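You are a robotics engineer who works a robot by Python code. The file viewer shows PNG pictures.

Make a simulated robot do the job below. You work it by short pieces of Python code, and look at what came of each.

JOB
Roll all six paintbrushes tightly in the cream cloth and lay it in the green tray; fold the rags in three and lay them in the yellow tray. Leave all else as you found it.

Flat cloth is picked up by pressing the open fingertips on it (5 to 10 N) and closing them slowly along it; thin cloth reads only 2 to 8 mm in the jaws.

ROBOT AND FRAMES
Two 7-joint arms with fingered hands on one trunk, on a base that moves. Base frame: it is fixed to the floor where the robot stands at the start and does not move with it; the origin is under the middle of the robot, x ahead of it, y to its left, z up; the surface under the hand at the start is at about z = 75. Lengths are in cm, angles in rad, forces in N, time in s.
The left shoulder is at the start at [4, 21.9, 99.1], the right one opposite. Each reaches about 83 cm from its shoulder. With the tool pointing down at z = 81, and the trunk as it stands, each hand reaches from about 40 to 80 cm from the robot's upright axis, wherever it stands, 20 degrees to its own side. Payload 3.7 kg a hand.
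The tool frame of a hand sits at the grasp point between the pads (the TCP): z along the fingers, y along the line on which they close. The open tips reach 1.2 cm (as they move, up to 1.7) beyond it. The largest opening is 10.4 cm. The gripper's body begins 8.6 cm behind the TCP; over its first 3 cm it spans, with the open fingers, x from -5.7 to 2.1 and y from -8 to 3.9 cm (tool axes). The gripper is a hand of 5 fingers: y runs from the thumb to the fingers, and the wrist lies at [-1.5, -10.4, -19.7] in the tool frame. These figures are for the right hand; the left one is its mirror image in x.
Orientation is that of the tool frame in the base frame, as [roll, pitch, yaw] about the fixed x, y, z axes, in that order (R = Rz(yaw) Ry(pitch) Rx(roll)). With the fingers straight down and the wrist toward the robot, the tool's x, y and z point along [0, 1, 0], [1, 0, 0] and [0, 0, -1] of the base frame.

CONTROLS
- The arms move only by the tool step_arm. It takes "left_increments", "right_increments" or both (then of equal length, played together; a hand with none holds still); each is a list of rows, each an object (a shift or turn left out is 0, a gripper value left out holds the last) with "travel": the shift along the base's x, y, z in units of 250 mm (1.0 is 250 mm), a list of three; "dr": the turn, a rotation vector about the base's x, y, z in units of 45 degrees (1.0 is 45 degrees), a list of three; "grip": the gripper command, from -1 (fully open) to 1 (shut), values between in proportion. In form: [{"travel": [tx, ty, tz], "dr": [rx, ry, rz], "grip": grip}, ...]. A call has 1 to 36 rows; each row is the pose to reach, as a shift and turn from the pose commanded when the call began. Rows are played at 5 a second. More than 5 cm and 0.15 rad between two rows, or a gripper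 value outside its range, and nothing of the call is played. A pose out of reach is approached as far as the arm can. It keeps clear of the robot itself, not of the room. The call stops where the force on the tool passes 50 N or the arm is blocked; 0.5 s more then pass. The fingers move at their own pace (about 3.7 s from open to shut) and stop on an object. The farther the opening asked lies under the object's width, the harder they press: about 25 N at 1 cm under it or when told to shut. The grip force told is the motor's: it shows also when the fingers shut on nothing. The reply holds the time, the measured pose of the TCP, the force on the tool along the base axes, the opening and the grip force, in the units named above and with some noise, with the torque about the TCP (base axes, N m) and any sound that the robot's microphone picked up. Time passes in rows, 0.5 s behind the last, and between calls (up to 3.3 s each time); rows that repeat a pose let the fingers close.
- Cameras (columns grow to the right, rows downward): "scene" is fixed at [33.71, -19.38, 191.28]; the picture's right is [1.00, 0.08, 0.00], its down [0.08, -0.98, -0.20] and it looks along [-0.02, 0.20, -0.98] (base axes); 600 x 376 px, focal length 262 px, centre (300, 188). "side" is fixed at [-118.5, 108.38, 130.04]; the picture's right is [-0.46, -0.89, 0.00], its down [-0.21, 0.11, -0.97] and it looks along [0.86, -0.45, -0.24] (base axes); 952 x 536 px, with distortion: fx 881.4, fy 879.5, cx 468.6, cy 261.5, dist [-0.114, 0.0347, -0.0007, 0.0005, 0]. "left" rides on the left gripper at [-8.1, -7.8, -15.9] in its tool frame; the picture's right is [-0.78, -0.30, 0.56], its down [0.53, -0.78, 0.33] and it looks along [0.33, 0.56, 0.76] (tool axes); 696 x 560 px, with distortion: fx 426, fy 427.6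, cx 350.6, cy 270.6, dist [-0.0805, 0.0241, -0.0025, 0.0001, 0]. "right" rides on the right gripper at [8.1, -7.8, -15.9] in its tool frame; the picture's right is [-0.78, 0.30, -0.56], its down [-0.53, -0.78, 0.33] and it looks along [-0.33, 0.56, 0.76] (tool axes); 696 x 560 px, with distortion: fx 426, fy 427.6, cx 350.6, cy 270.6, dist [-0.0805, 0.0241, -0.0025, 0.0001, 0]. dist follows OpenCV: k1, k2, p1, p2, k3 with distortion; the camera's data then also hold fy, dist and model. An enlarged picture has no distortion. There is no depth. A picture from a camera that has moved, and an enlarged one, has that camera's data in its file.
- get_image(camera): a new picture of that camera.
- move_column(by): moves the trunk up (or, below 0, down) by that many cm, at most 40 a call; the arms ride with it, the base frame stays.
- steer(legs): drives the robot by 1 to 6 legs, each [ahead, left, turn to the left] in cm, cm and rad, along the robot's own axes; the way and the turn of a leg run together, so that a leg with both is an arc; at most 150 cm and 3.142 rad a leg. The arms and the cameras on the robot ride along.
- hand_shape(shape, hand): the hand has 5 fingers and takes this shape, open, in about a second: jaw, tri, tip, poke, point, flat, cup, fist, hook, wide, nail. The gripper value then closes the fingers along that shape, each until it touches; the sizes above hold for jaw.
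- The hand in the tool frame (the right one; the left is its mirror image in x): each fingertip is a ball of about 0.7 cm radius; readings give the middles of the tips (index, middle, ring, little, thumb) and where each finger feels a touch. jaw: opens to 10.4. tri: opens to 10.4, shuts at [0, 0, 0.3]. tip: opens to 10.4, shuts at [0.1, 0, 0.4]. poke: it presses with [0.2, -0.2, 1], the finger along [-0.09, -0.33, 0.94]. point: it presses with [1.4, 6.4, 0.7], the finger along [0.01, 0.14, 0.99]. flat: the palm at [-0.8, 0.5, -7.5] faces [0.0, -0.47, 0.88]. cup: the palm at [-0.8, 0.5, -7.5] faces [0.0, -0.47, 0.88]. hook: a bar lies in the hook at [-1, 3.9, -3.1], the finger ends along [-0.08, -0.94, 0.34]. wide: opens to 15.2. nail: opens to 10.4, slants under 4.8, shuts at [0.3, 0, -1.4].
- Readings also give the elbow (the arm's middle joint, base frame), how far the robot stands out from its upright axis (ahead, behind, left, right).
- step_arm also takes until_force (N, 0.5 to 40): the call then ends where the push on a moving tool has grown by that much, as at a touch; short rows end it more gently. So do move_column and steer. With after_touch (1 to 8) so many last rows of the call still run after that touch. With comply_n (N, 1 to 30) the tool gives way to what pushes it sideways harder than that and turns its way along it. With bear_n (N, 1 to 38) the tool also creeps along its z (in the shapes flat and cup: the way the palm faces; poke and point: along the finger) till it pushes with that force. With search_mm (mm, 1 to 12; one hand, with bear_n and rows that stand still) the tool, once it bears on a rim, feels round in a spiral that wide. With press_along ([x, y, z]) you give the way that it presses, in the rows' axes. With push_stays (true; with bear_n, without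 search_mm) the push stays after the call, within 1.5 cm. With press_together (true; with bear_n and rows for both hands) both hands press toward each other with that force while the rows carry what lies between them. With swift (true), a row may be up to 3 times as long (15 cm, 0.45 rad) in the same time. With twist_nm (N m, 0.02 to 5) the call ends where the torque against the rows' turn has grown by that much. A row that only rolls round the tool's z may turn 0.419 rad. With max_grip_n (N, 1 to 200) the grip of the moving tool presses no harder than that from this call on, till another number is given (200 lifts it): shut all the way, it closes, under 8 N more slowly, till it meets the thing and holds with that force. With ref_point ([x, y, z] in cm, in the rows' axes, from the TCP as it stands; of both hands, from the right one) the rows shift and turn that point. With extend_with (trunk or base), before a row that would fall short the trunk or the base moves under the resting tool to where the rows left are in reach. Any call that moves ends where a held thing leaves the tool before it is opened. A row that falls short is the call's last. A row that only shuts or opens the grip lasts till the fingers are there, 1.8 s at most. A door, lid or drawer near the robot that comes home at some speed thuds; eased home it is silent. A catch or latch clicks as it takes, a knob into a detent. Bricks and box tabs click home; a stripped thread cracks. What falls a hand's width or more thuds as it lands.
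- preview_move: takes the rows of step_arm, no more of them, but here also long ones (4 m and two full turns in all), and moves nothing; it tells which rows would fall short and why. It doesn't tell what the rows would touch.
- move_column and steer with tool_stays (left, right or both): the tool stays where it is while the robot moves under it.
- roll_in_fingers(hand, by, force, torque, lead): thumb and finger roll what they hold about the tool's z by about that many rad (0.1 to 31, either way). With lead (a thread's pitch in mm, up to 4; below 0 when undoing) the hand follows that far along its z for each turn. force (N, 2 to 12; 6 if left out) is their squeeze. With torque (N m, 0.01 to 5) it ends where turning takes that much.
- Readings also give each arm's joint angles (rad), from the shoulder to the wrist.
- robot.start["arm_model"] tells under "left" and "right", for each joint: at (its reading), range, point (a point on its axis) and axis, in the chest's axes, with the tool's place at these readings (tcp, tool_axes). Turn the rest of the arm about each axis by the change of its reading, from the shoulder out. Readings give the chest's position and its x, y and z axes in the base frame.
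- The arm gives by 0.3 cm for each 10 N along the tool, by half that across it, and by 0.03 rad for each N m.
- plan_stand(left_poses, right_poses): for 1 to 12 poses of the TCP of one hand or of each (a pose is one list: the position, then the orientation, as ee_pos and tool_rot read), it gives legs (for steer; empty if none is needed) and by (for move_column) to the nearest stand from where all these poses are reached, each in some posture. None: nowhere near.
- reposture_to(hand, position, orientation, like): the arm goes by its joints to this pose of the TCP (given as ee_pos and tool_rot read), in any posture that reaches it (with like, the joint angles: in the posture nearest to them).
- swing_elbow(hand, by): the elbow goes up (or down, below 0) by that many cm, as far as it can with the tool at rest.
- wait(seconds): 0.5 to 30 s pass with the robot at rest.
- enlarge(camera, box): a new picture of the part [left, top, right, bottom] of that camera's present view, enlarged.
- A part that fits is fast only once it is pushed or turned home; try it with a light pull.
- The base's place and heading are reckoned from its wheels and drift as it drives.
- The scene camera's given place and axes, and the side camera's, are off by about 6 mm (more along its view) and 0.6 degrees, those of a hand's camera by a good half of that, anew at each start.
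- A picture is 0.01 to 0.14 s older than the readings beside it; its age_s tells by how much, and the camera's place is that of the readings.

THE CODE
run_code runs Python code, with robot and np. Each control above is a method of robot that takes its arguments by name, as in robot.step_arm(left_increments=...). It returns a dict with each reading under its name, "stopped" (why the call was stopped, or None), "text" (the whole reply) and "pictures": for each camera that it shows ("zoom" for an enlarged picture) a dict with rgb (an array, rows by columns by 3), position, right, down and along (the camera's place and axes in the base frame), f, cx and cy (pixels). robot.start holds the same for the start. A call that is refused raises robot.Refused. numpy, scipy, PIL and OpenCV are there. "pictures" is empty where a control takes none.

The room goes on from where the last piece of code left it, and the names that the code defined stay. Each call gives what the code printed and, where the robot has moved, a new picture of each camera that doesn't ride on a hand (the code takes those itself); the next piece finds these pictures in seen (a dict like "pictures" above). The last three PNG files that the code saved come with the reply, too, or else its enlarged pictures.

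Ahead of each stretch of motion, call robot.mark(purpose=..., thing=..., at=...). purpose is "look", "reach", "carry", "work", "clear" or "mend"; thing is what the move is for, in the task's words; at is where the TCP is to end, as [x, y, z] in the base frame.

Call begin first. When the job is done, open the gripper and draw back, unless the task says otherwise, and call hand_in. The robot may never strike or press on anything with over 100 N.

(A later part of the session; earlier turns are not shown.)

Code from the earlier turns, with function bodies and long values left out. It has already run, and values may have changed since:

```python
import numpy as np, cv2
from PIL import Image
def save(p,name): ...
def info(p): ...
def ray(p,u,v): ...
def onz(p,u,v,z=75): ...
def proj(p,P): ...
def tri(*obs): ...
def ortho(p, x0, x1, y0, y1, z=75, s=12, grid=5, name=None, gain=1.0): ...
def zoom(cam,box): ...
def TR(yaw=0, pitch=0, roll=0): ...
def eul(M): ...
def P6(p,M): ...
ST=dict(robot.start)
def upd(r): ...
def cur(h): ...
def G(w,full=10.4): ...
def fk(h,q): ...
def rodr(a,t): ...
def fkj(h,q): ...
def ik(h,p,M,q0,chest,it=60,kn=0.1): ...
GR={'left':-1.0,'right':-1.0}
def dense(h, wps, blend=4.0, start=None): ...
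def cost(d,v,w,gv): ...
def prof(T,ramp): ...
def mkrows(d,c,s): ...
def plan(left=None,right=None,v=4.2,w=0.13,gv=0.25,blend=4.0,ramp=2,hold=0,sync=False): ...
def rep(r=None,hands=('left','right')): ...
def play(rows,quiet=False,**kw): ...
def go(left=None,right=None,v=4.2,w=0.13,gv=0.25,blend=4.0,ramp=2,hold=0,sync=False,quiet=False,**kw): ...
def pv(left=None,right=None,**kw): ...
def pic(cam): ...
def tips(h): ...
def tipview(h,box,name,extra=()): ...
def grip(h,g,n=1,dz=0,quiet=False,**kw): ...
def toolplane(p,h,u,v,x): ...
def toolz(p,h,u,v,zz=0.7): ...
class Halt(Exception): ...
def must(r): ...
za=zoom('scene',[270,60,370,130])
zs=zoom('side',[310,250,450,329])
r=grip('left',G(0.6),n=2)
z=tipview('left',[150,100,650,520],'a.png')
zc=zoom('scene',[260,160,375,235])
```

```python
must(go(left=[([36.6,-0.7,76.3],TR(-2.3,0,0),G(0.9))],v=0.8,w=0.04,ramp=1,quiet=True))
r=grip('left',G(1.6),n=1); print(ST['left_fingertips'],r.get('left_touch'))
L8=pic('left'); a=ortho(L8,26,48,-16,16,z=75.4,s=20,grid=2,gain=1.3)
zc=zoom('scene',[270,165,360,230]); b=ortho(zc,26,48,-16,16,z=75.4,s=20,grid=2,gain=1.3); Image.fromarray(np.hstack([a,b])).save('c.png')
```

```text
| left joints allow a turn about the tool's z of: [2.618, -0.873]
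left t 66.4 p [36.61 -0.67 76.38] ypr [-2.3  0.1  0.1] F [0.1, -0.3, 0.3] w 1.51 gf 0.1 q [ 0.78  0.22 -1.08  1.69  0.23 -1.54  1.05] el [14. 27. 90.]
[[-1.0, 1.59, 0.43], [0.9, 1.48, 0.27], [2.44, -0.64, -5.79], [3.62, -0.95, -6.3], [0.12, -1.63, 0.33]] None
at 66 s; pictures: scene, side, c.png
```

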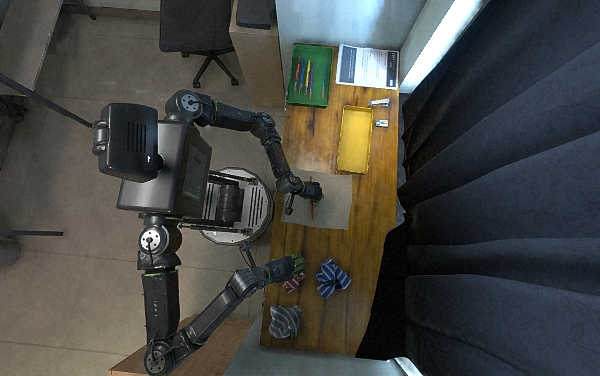

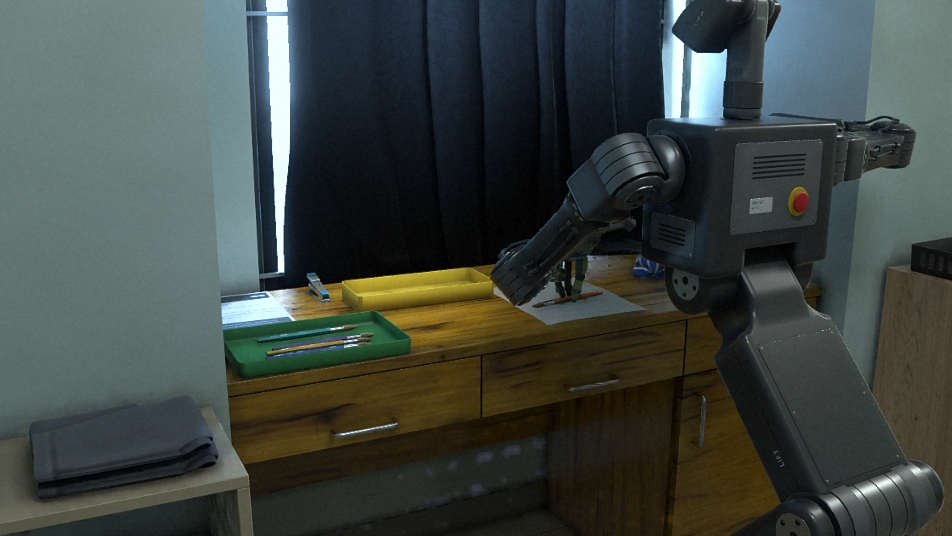

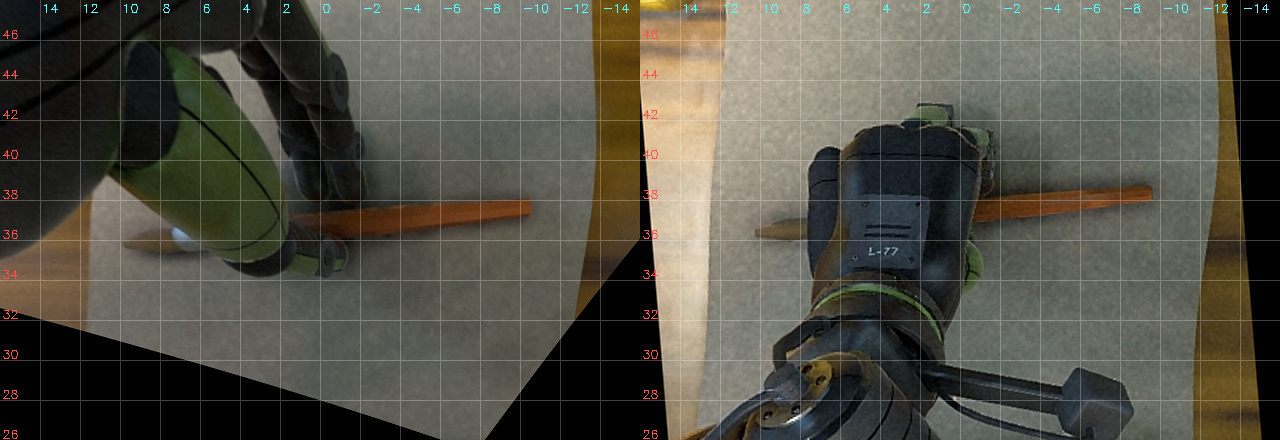

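```python
must(go(left=[([36.6,-0.3,76.12],TR(-3.7,0,0),G(1.4))],v=0.8,w=0.04,ramp=0,quiet=True))
r=grip('left',G(0.7),n=2,max_grip_n=2); print(ST['left_fingertips'],r.get('left_touch'))
L8=pic('left'); a=ortho(L8,26,48,-16,16,z=75.4,s=20,grid=2,gain=1.3,name='c.png')
```

```text
| left joints allow a turn about the tool's z of: [2.618, -0.873]
left t 68.0 p [36.59 -0.26 76.09] ypr [-3.8  0.1 -0.3] F [0.3, -0.2, 0.0] w 1.15 gf 1.9 q [ 0.77  0.24 -1.08  1.7   0.25 -1.51  1.03] el [13. 28. 89.]
[[-0.83, 1.32, 0.42], [0.85, 1.14, 0.38], [2.57, -0.7, -5.82], [3.61, -0.81, -6.5], [-0.02, -1.15, 0.3]] [[-0.87, 0.73, 0.46], [0.77, 0.44, 0.37], None, None, [0.04, -0.43, 0.51]]
at 68 s; pictures: scene, side, c.png
```

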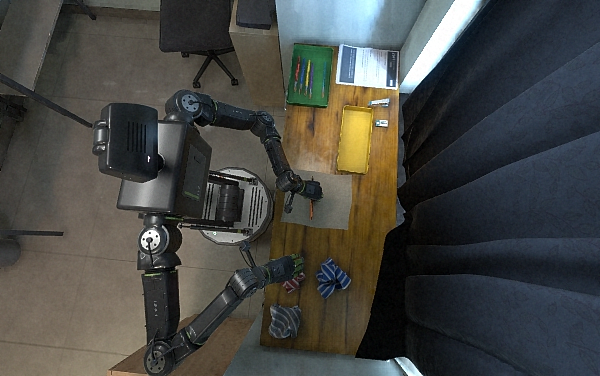

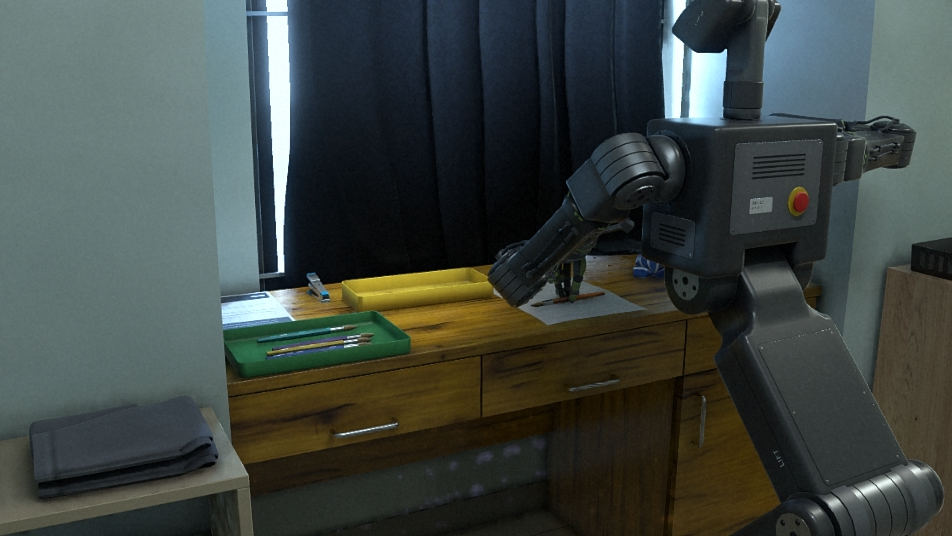

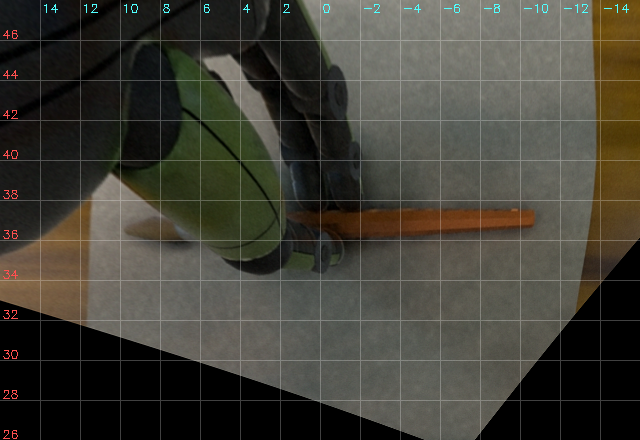

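```python
must(go(left=[([36.6,-0.3,76.12],TR(-7.7,0,0),None)],v=0.8,w=0.04,ramp=0,quiet=True))
robot.mark(purpose='clear',thing='orange paintbrush',at=[36.6,-0.3,80])
r=grip('left',G(1.6),n=1,quiet=True)
L8=pic('left'); a=ortho(L8,26,48,-16,16,z=75.4,s=20,grid=2,gain=1.3,name='a.png')
robot.mark(purpose='reach',thing='purple paintbrush',at=[33,57,76.2])
must(go(left=[([36.6,0,81.5],None,None),([33.3,52,82],TR(0,0,0),None),([33.1,57,79],None,None)],blend=4))
L9=pic('left'); ortho(L9,22,46,42,74,z=75.55,s=22,grid=2,name='c.png')
```

```text
| left joints allow a turn about the tool's z of: [1.047, -2.793]
left t 73.9 p [33.02 57.03 78.97] ypr [0.3 0.1 0.1] F [0.0, -0.2, 0.3] w 1.64 gf 0.1 q [ 0.37  1.41 -0.58  1.36  1.57 -0.7  -0.17] el [ -5.  53. 106.]
at 74 s; pictures: scene, side, a.png, c.png
```

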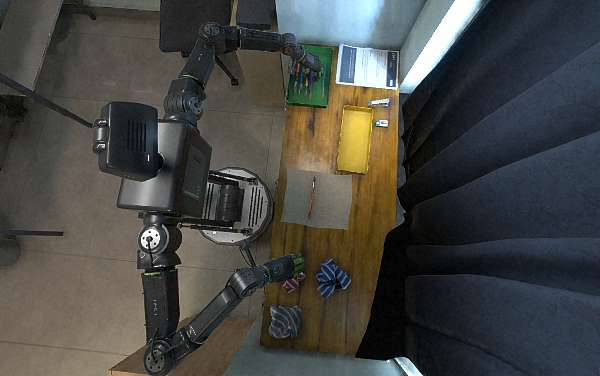

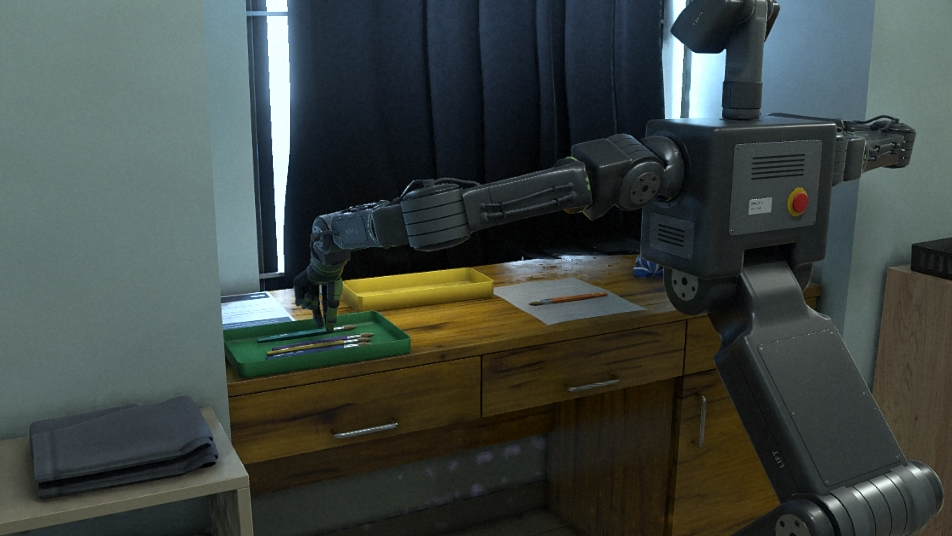

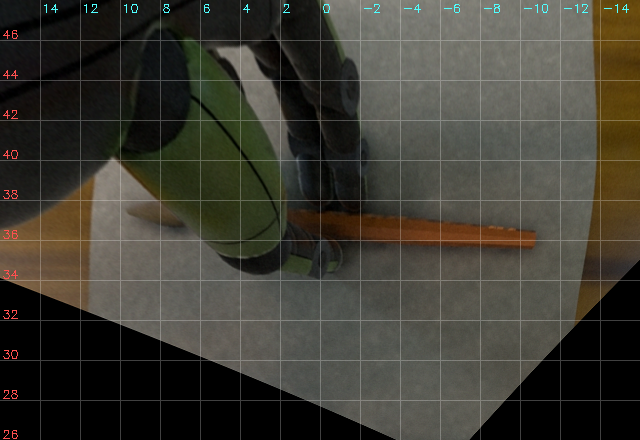

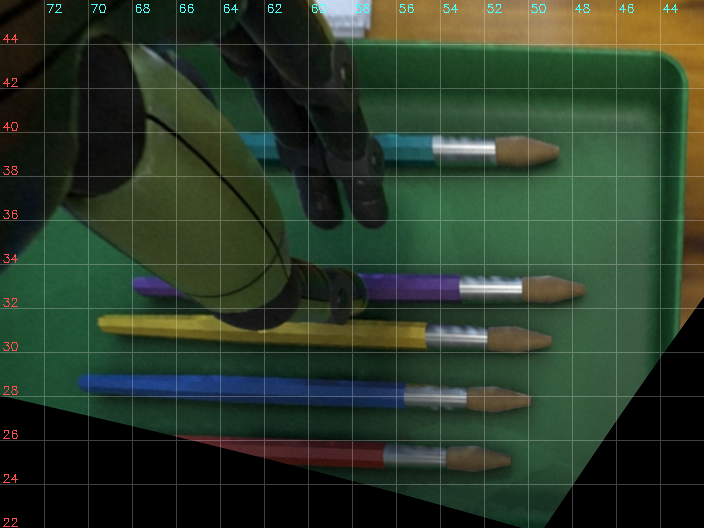

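```python
def tch(r,h='left'):
    t=r.get(h+'_touch'); f=ST[h+'_fingertips']
    print('  tips',f,'touch',t)
must(go(left=[([33.3,57.2,76.8],TR(-0.5,3,0),None),([34.0,57.2,76.3],None,None)],v=0.8,blend=0.3,ramp=1,quiet=True))
r=grip('left',G(1.6),n=3,bear_n=2); tch(r)
r=grip('left',G(0.6),n=2,max_grip_n=2); tch(r)
robot.mark(purpose='carry',thing='purple paintbrush',at=[35.4,-1,77])
p,M=cur('left')
r=must(go(left=[(p+[0,0,1.5],None,None)],v=0.8,ramp=1)); tch(r)
r=upd(robot.wait(seconds=2)); rep(r,['left']); tch(r)
z=tipview('left',[150,100,650,520],'a.png')
```

```text
| left joints allow a turn about the tool's z of: [0.873, -2.443]
left t 76.0 p [34.14 57.13 76.28] ypr [-0.5  2.6 -0.2] F [0.4, -0.4, 2.3] w 1.64 gf 0.1 q [ 0.45  1.28 -0.59  1.23  1.51 -0.78 -0.25] el [ -3.  52. 103.]
  tips [[-0.97, 1.45, 0.38], [0.87, 1.49, 0.46], [2.44, -0.69, -5.48], [3.7, -0.8, -6.16], [0.02, -1.68, 0.31]] touch [[-0.61, 1.54, 1.22], None, None, None, None]
  | left joints allow a turn about the tool's z of: [0.873, -2.443]
left t 77.0 p [34.06 57.17 76.25] ypr [-0.5  2.7 -0.2] F [0.3, 0.1, 3.0] w 0.85 gf 2.1 q [ 0.45  1.28 -0.59  1.23  1.51 -0.78 -0.25] el [ -3.  52. 103.]
  tips [[-0.86, 1.08, 0.4], [0.79, 1.05, 0.26], [2.52, -0.69, -5.78], [3.68, -0.83, -6.29], [-0.04, -1.16, 0.34]] touch [[-0.65, 0.97, 0.91], [0.74, 0.46, 0.39], None, None, [-0.02, -0.68, 0.44]]
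STOPPED: stopped in row 3 (left hand): the held thing left the tool; the commanded pose is now the measured one
  | left joints allow a turn about the tool's z of: [0.873, -2.443]
  | stopped in row 3 (left hand): the held thing left the tool; the commanded pose is now the measured one
left t 78.0 p [33.99 57.14 77.66] ypr [-0.5  2.8 -0.2] F [0.2, -0.1, 0.1] w 0.68 gf 0.0 q [ 0.46  1.31 -0.58  1.26  1.51 -0.81 -0.23] el [ -4.  52. 103.]
Traceback (most recent call last):
  File "code34", line 10, in <module>
    r=must(go(left=[(p+[0,0,1.5],None,None)],v=0.8,ramp=1)); tch(r)
  File "code25", line 4, in must
    if r.get('stopped'): raise Halt(r['stopped'])
                         ^^^^^^^^^^^^^^^^^^^^^^^^
Halt: stopped in row 3 (left hand): the held thing left the tool; the commanded pose is now the measured one
at 78 s; pictures: scene, side
```

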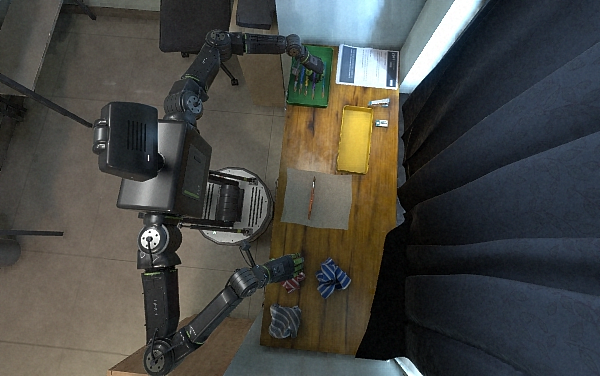

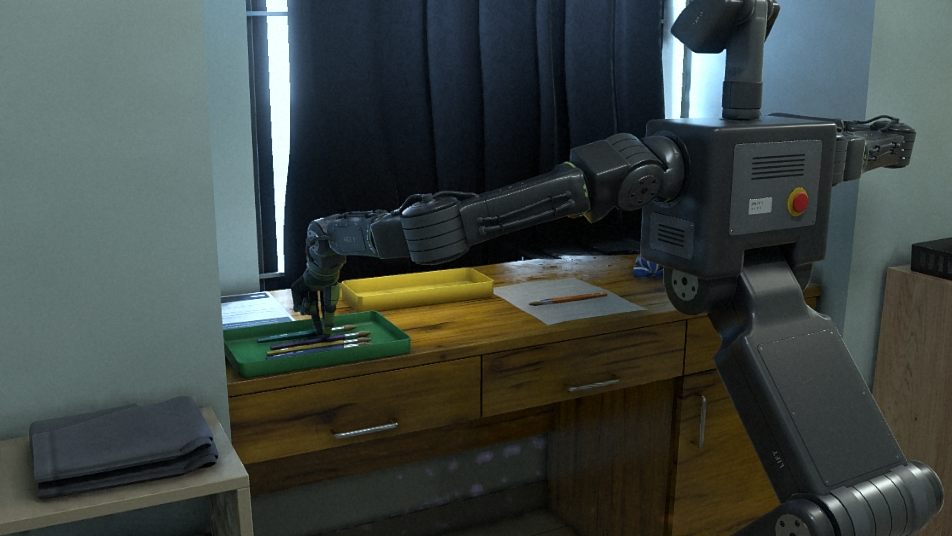

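```python
print(ST['left_fingertips'],ST.get('left_touch'))
z=tipview('left',[150,100,650,520],'a.png'); save(zoom('side',[260,290,400,369]),'b.png')
L9=pic('left'); ortho(L9,22,46,42,74,z=75.55,s=22,grid=2,name='c.png')
```

```text
[[-0.88, 1.02, 0.39], [0.85, 0.94, 0.38], [2.54, -0.62, -5.66], [3.57, -0.8, -6.14], [-0.02, -1.1, 0.24]] [[-0.65, 0.97, 0.91], [0.74, 0.46, 0.39], None, None, [-0.02, -0.68, 0.44]]
at 78 s; pictures: a.png, b.png, c.png
```

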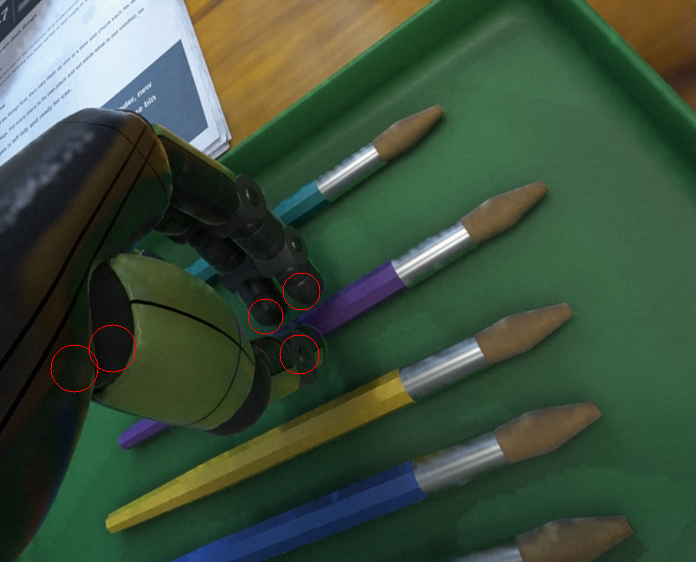

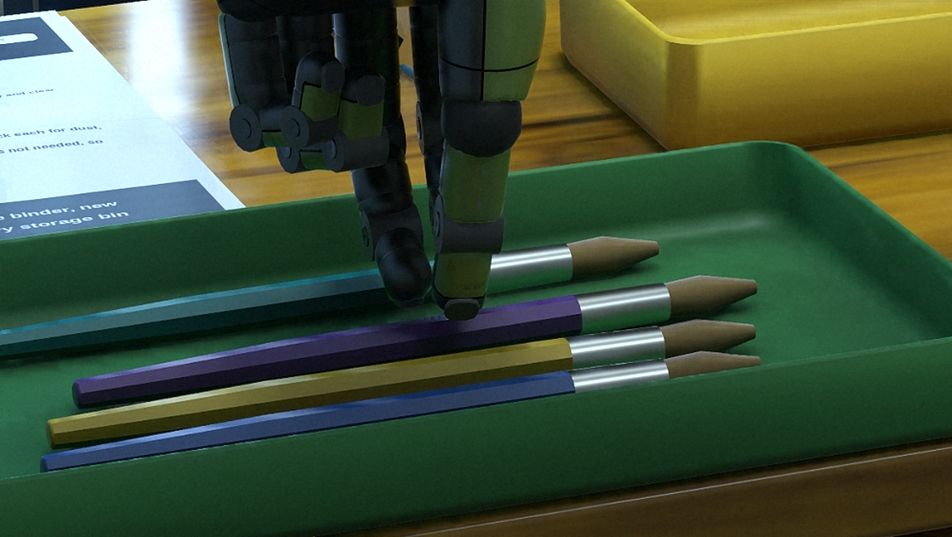

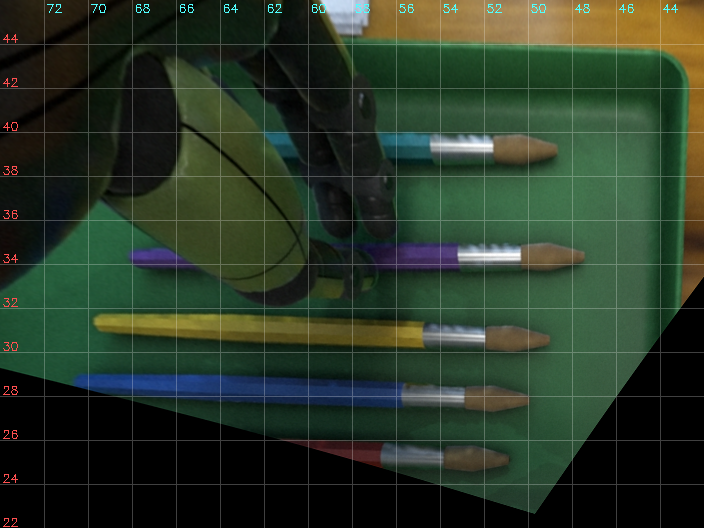

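```python
robot.mark(purpose='mend',thing='purple paintbrush',at=[34.6,57.0,74.4])
must(go(left=[([34.4,57.0,80.3],TR(0,7,0),None)],v=2,ramp=1,quiet=True))
r=upd(robot.hand_shape(shape='nail',hand='left')); GR['left']=-1
for w in (5.0,4.0,3.0,1.9):
    r=grip('left',G(w),n=2 if w==5 else 1,quiet=True,max_grip_n=200); print(w,ST['left_grip_width'],ST['left_fingertips'][0],ST['left_fingertips'][4])
rep(r,['left']); print(tips('left').round(2))
```

```text
5.0 5.0 [-0.14, 3.23, -1.29] [-0.13, -3.31, -1.32]
4.0 4.12 [-0.22, 2.76, -1.42] [-0.09, -2.83, -1.46]
3.0 3.01 [-0.21, 2.16, -1.4] [-0.2, -2.32, -1.53]
1.9 1.8 [-0.33, 1.59, -1.33] [-0.27, -1.61, -1.56]
  | left joints allow a turn about the tool's z of: [0.873, -2.443]
left t 85.3 p [34.37 57.03 80.29] ypr [-0.1  6.8 -0.2] F [0.2, -0.1, -0.1] w 1.8 gf 0.0 q [ 0.58  1.28 -0.59  1.24  1.44 -0.99 -0.2 ] el [ -2.  52. 104.]
[[36.11 56.7  81.42]
 [34.58 57.92 84.97]
 [34.32 59.56 85.76]
 [34.31 60.64 86.55]
 [32.96 56.77 82.03]]
at 85 s; pictures: scene, side
```

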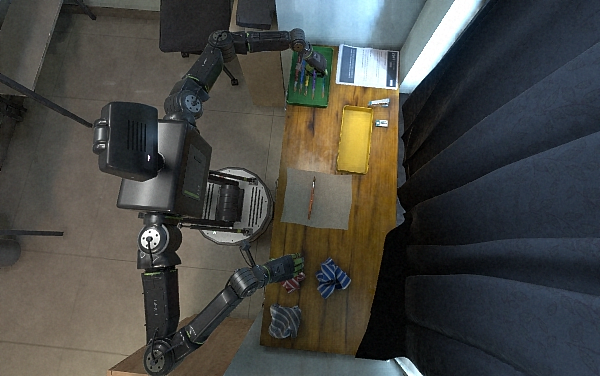

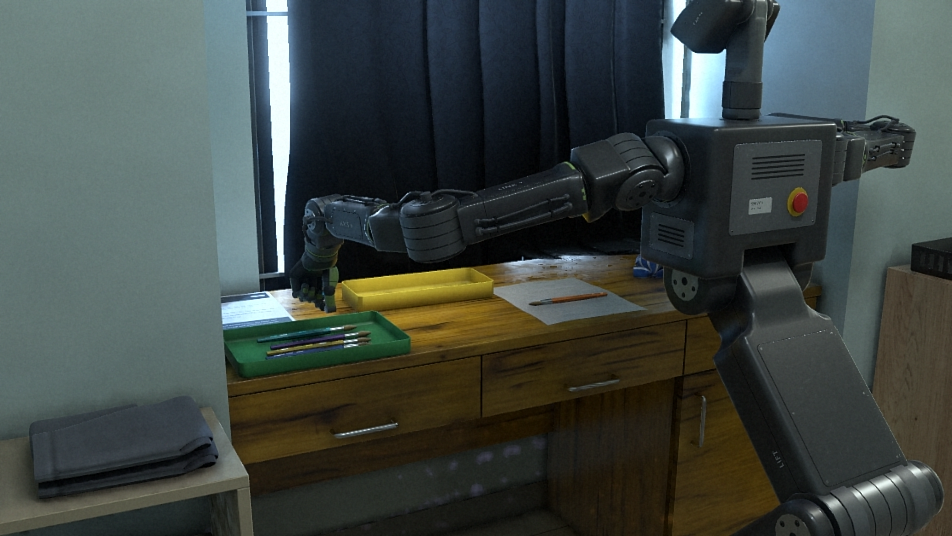

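```python
r=must(go(left=[([34.15,57.3,76.2],None,None),([34.15,57.3,74.8],None,None),([35.2,57.3,74.75],TR(0,4,0),None),([35.7,57.3,74.55],TR(0,0,0),None)],v=1.0,w=0.04,blend=0.3,ramp=1)); tch(r)
r=grip('left',GR['left'],n=4,bear_n=3); tch(r)
z=tipview('left',[150,100,650,520],'a.png'); save(zoom('side',[260,290,400,369]),'b.png')
```

```text
| left joints allow a turn about the tool's z of: [0.698, -2.269]
left t 87.7 p [35.73 57.22 74.55] ypr [-0.1  0.3  0.1] F [-0.2, -0.3, 0.2] w 1.85 gf 0.1 q [ 0.45  1.21 -0.56  1.17  1.48 -0.74 -0.29] el [ -2.  51. 101.]
  tips [[-0.28, 1.66, -1.3], [0.88, -0.35, -4.67], [2.51, -0.67, -5.61], [3.59, -0.83, -6.08], [-0.27, -1.61, -1.56]] touch None
  | left joints allow a turn about the tool's z of: [0.698, -2.269]
left t 88.6 p [35.73 57.26 74.33] ypr [-0.1  0.3  0.1] F [0.2, -0.6, 2.0] w 1.87 gf 0.0 q [ 0.45  1.2  -0.56  1.16  1.48 -0.74 -0.3 ] el [ -2.  51. 101.]
  tips [[-0.32, 1.75, -1.39], [0.88, -0.35, -4.67], [2.51, -0.67, -5.61], [3.59, -0.83, -6.08], [-0.27, -1.61, -1.56]] touch [[-0.62, 1.2, -0.74], None, None, None, None]
at 89 s; pictures: scene, side, a.png, b.png
```

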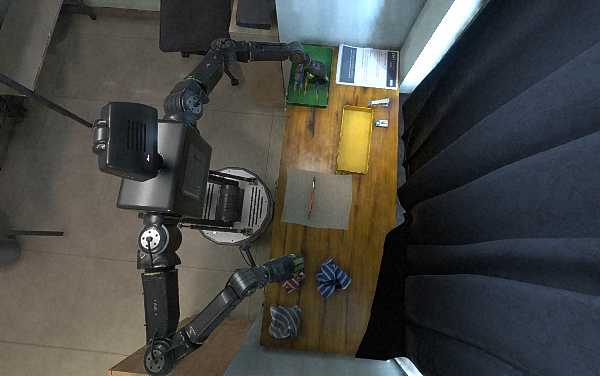

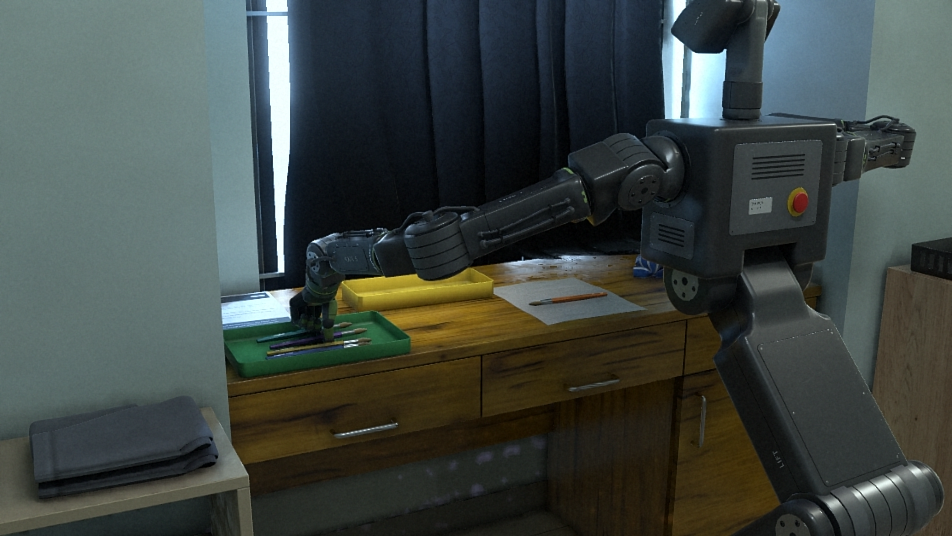

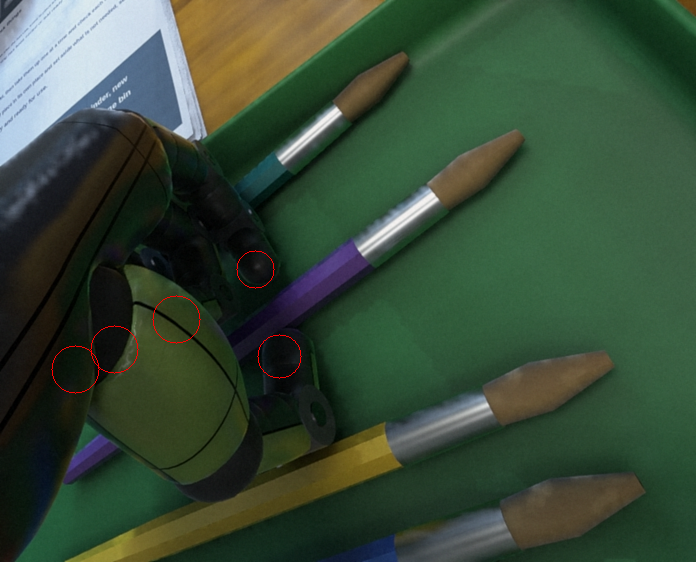

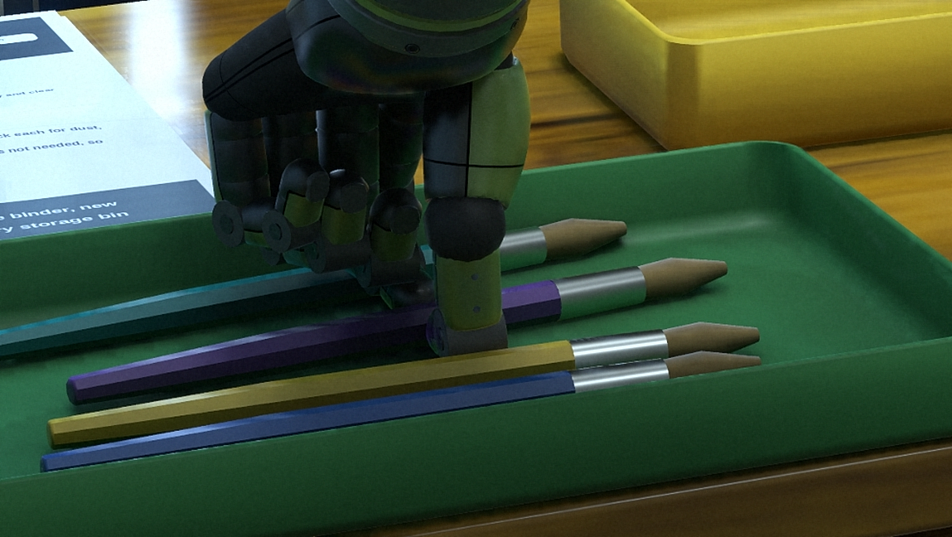

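```python
r=grip('left',1.0,n=4,bear_n=3,max_grip_n=5); tch(r)
robot.mark(purpose='carry',thing='purple paintbrush',at=[35.4,-1,76])
p,M=cur('left')
r=must(go(left=[(p+[0,0,5],None,None)],v=0.9,ramp=1)); tch(r)
z=tipview('left',[100,60,696,560],'a.png'); save(zoom('side',[250,270,410,360]),'b.png')
```

```text
| left joints allow a turn about the tool's z of: [0.698, -2.269]
left t 90.5 p [35.76 57.27 74.26] ypr [-0.1  0.3  0. ] F [1.0, -0.4, 2.6] w 0.88 gf 4.7 q [ 0.45  1.2  -0.56  1.15  1.48 -0.74 -0.3 ] el [ -2.  51. 101.]
  tips [[-0.36, 0.99, -1.51], [0.86, -0.28, -5.73], [2.51, -0.6, -6.33], [3.58, -0.7, -6.94], [-0.27, -1.31, -1.66]] touch [[-0.5, 0.95, -1.21], None, None, None, [-0.29, -0.74, -1.48]]
  | left joints allow a turn about the tool's z of: [0.873, -2.443]
left t 92.4 p [35.78 57.26 79.18] ypr [-0.1  0.4  0.1] F [0.2, -0.5, 0.5] w 0.86 gf 4.7 q [ 0.48  1.28 -0.54  1.24  1.47 -0.83 -0.23] el [ -3.  52. 103.]
  tips [[-0.42, 1.0, -1.47], [0.86, -0.28, -5.73], [2.5, -0.54, -6.42], [3.65, -0.61, -6.85], [-0.27, -1.31, -1.66]] touch [[-0.32, 0.41, -1.51], None, None, None, [-0.35, -0.69, -1.43]]
at 92 s; pictures: scene, side, a.png, b.png
```

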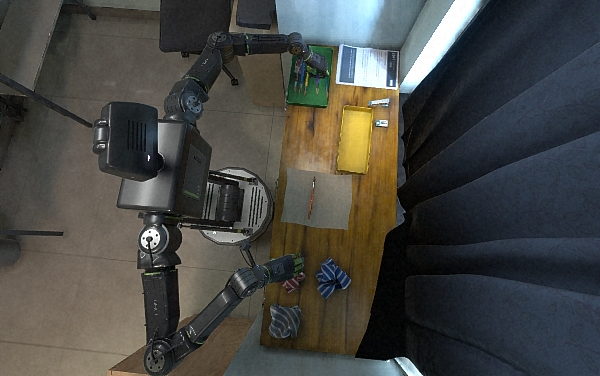

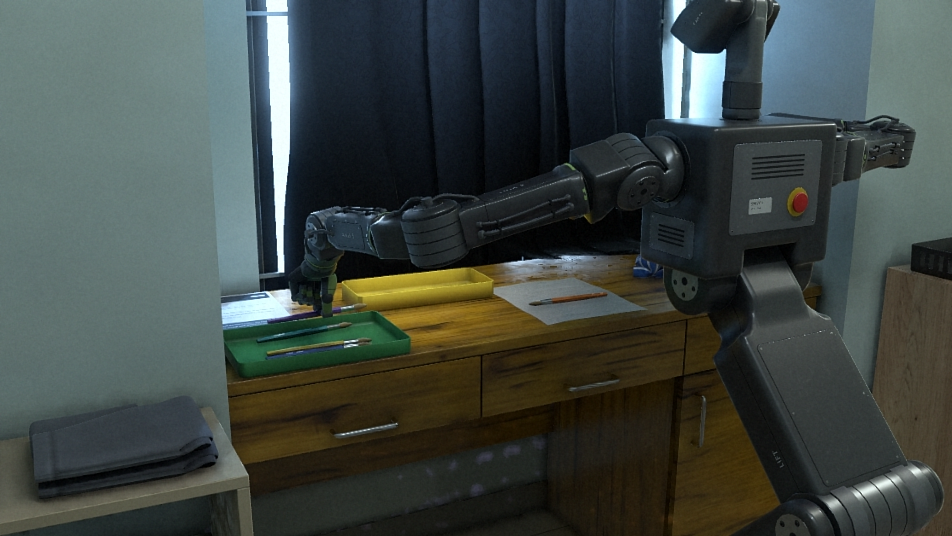

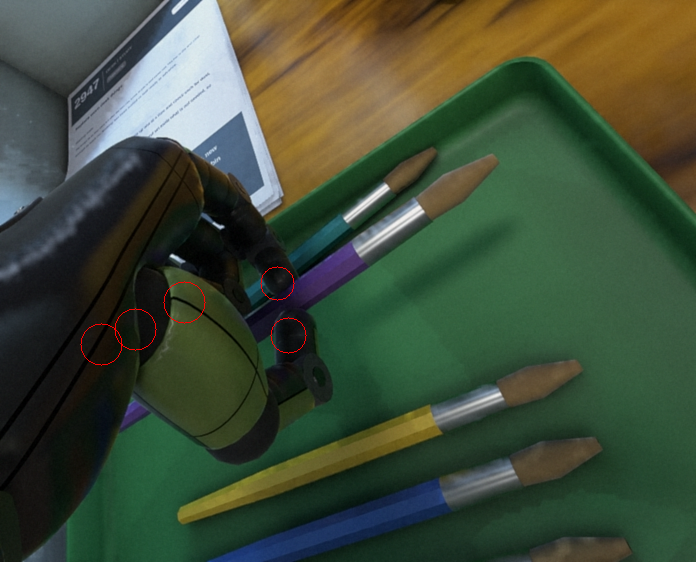

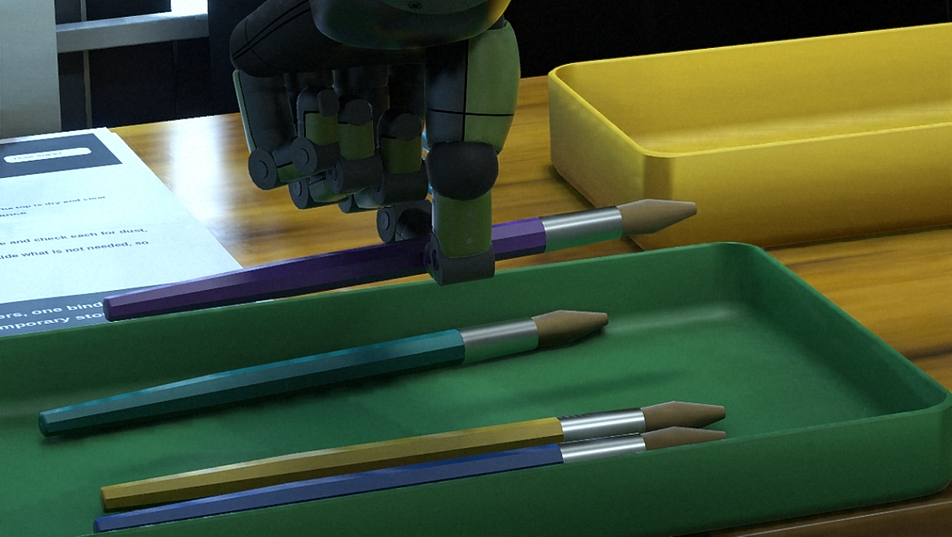

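```python
a_=toolz(z,'left',496,160,-1.45); b_=toolz(z,'left',128,416,-1.45); print(a_,b_)
def inhand(a_,b_):
    d=(b_-a_)/np.linalg.norm(b_-a_); c=a_+d*10.1; return c,np.degrees(np.arctan2(-d[1],d[0]))
c,yw=inhand(a_,b_); print(c,yw)
def place_pose(c,yw,X,Y,Z,yaw=-3.5):
    M=TR(yaw-yw); return np.array([X,Y,Z])-M@c,M
P,M=place_pose(c,yw,35.5,-0.5,76.85); print(P)
r=must(go(left=[([35.8,52,80.5],None,None),(P+[0,4,4],M,None),(P+[0,0,1.2],None,None)],v=3.5,blend=4)); tch(r)
L=pic('left'); a=ortho(L,28,44,-14,14,z=75.4,s=22,grid=2,gain=1.3); b=ortho(L,28,44,-14,14,z=cur('left')[0][2]+1.45,s=22,grid=2,gain=1.3); Image.fromarray(np.hstack([a,b])).save('c.png')
```

```text
[-9.72  0.4  -1.45] [ 9.23 -0.58 -1.45]
[ 0.36652108 -0.12162484 -1.45      ] 2.9604162276312143
[35.57961273 -0.87787844 75.4       ]
  | left joints allow a turn about the tool's z of: [2.793, -0.873]
left t 97.4 p [35.54 -0.84 76.57] ypr [-6.  -0.2  0.2] F [0.0, 0.0, 0.1] w 0.86 gf 5.0 q [ 0.74  0.23 -1.05  1.74  0.22 -1.53  0.98] el [13. 27. 89.]
  tips [[-0.42, 1.0, -1.47], [0.86, -0.28, -5.73], [2.5, -0.54, -6.42], [3.65, -0.61, -6.85], [-0.27, -1.31, -1.66]] touch [[-0.4, 0.59, -1.51], None, None, None, [-0.35, -0.66, -1.45]]
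at 97 s; pictures: scene, side, c.png
```

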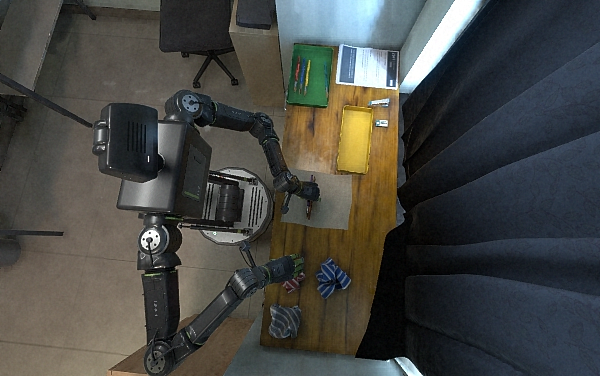

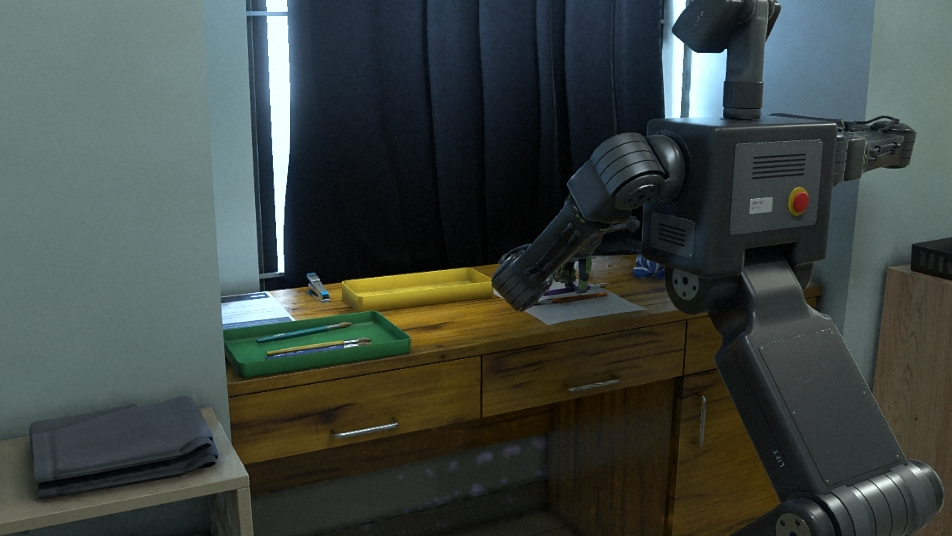

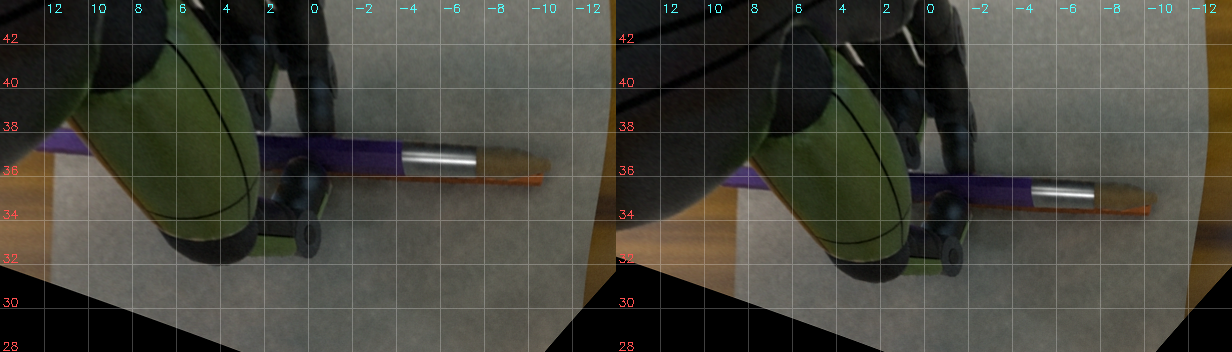

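```python
r=must(go(left=[(P+[0.1,0,0],TR(-6.8),None)],v=0.7,ramp=1,quiet=True))
robot.mark(purpose='clear',thing='purple paintbrush',at=[35.6,-0.9,80])
r=grip('left',G(2.0),n=1); 
L=pic('left'); a=ortho(L,28,44,-14,14,z=75.4,s=22,grid=2,gain=1.3,name='a.png')
robot.mark(purpose='reach',thing='yellow paintbrush',at=[34.6,59.5,78])
must(go(left=[(P+[0,0,5],None,G(3)),([34.8,54,84],TR(-2,-20),-1),([34.8,59.4,81.5],None,-1)],blend=4)); print(tips('left').round(2))
L9=pic('left'); ortho(L9,20,46,42,74,z=75.55,s=22,grid=2,name='c.png'); save(L9,'b.png')
```

```text
| left joints allow a turn about the tool's z of: [2.618, -1.047]
left t 99.5 p [35.73 -0.84 75.43] ypr [-6.9 -0.2 -0.2] F [0.0, -0.4, 0.2] w 2.03 gf 0.1 q [ 0.72  0.23 -1.06  1.72  0.22 -1.49  0.97] el [12. 27. 88.]
  | left joints allow a turn about the tool's z of: [1.222, 0.0]
left t 104.9 p [34.75 59.38 81.45] ypr [ -2.2 -19.7  -0. ] F [-0.2, -0.2, 0.5] w 9.99 gf 0.1 q [ 0.35  1.54 -0.81  1.34  2.65 -0.27 -1.13] el [ -7.  54. 109.]
[[39.91 59.17 82.93]
 [32.83 60.33 85.88]
 [32.28 62.05 86.47]
 [32.   63.2  87.03]
 [29.28 59.56 79.32]]
at 105 s; pictures: scene, side, a.png, c.png, b.png
```

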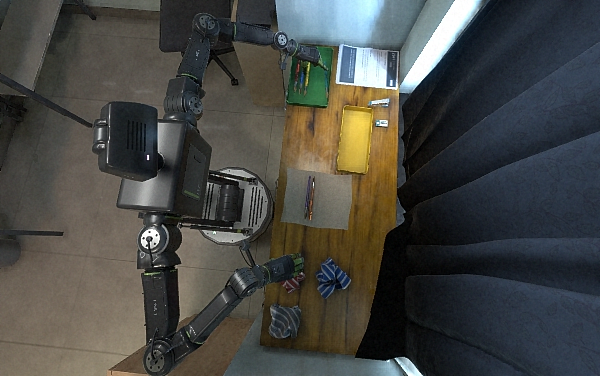

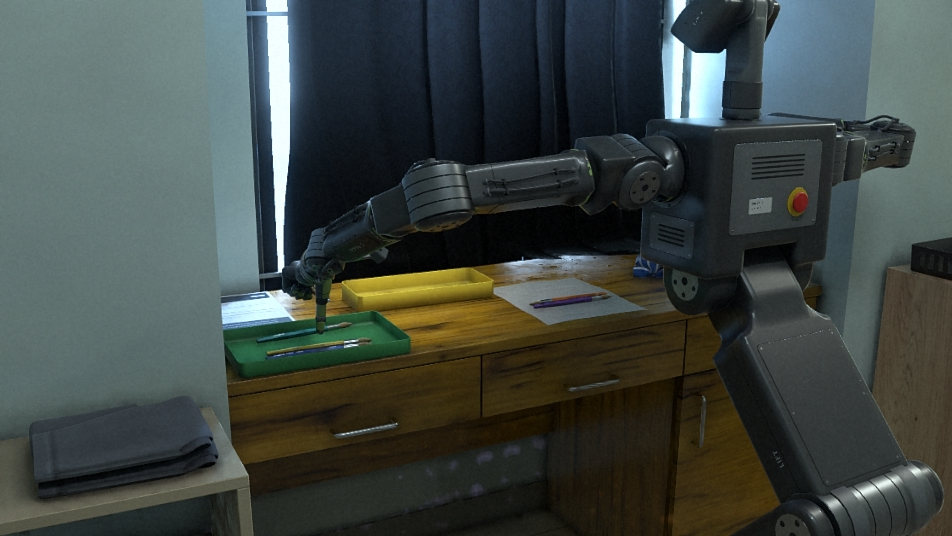

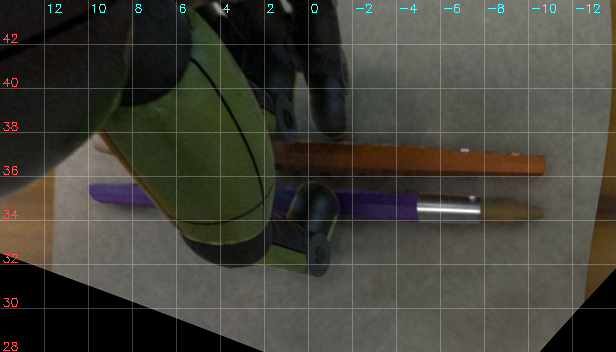

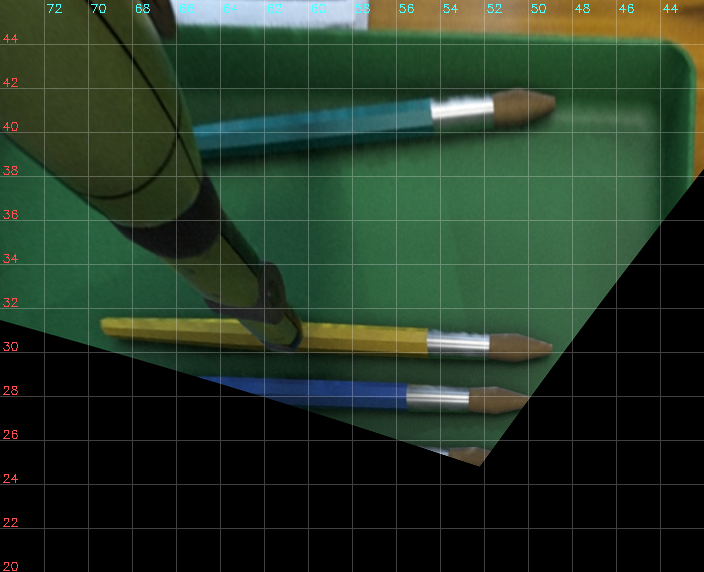

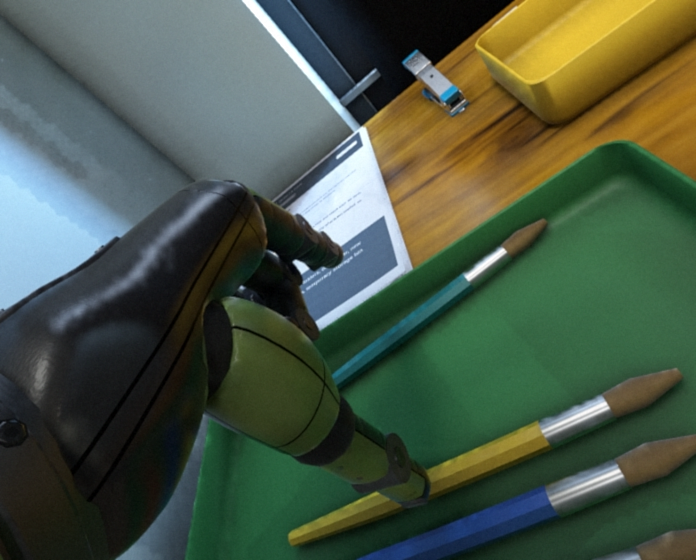

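```python
Mb=TR(-2,-19); th=Mb@np.array([0,-5.8,0.22])
def T_(x,y,z): return np.array([x,y,z])-th
wp=[(T_(29.2,59.6,77.5),Mb,None),(T_(29.2,59.6,75.95),None,None),(T_(34.15,59.45,75.95),None,None)]
pv(left=wp+[(T_(33.5,59.5,78),None,None),(T_(26.6,60.5,78),None,None),(T_(26.6,60.5,75.95),None,None),(T_(29,60.5,75.95),None,None)])
robot.mark(purpose='work',thing='yellow paintbrush',at=T_(34.15,59.45,75.95).tolist())
r=must(go(left=wp,v=1.2,blend=0.4,ramp=1)); print(tips('left').round(2))
L9=pic('left'); ortho(L9,20,46,42,74,z=75.55,s=22,grid=2,name='c.png')
```

```text
7 rows: every row is in reach
left fingertips at the last pose, as now bent (base frame): [[39.6, 60.1, 79.5], [32.5, 61.2, 82.5], [32.0, 62.9, 83.1], [31.7, 64.1, 83.7], [28.9, 60.5, 75.9]]
  | left joints allow a turn about the tool's z of: [0.698, 0.0]
left t 107.0 p [39.61 59.21 78.1 ] ypr [ -2.2 -19.2  -0.2] F [0.2, 0.0, 0.6] w 9.97 gf 0.0 q [ 0.61  1.31 -0.93  1.1   2.33 -0.36 -0.96] el [ -3.  52. 104.]
[[44.78 59.   79.53]
 [37.73 60.18 82.54]
 [37.19 61.89 83.13]
 [36.92 63.05 83.7 ]
 [34.12 59.39 76.02]]
at 107 s; pictures: scene, side, c.png
```

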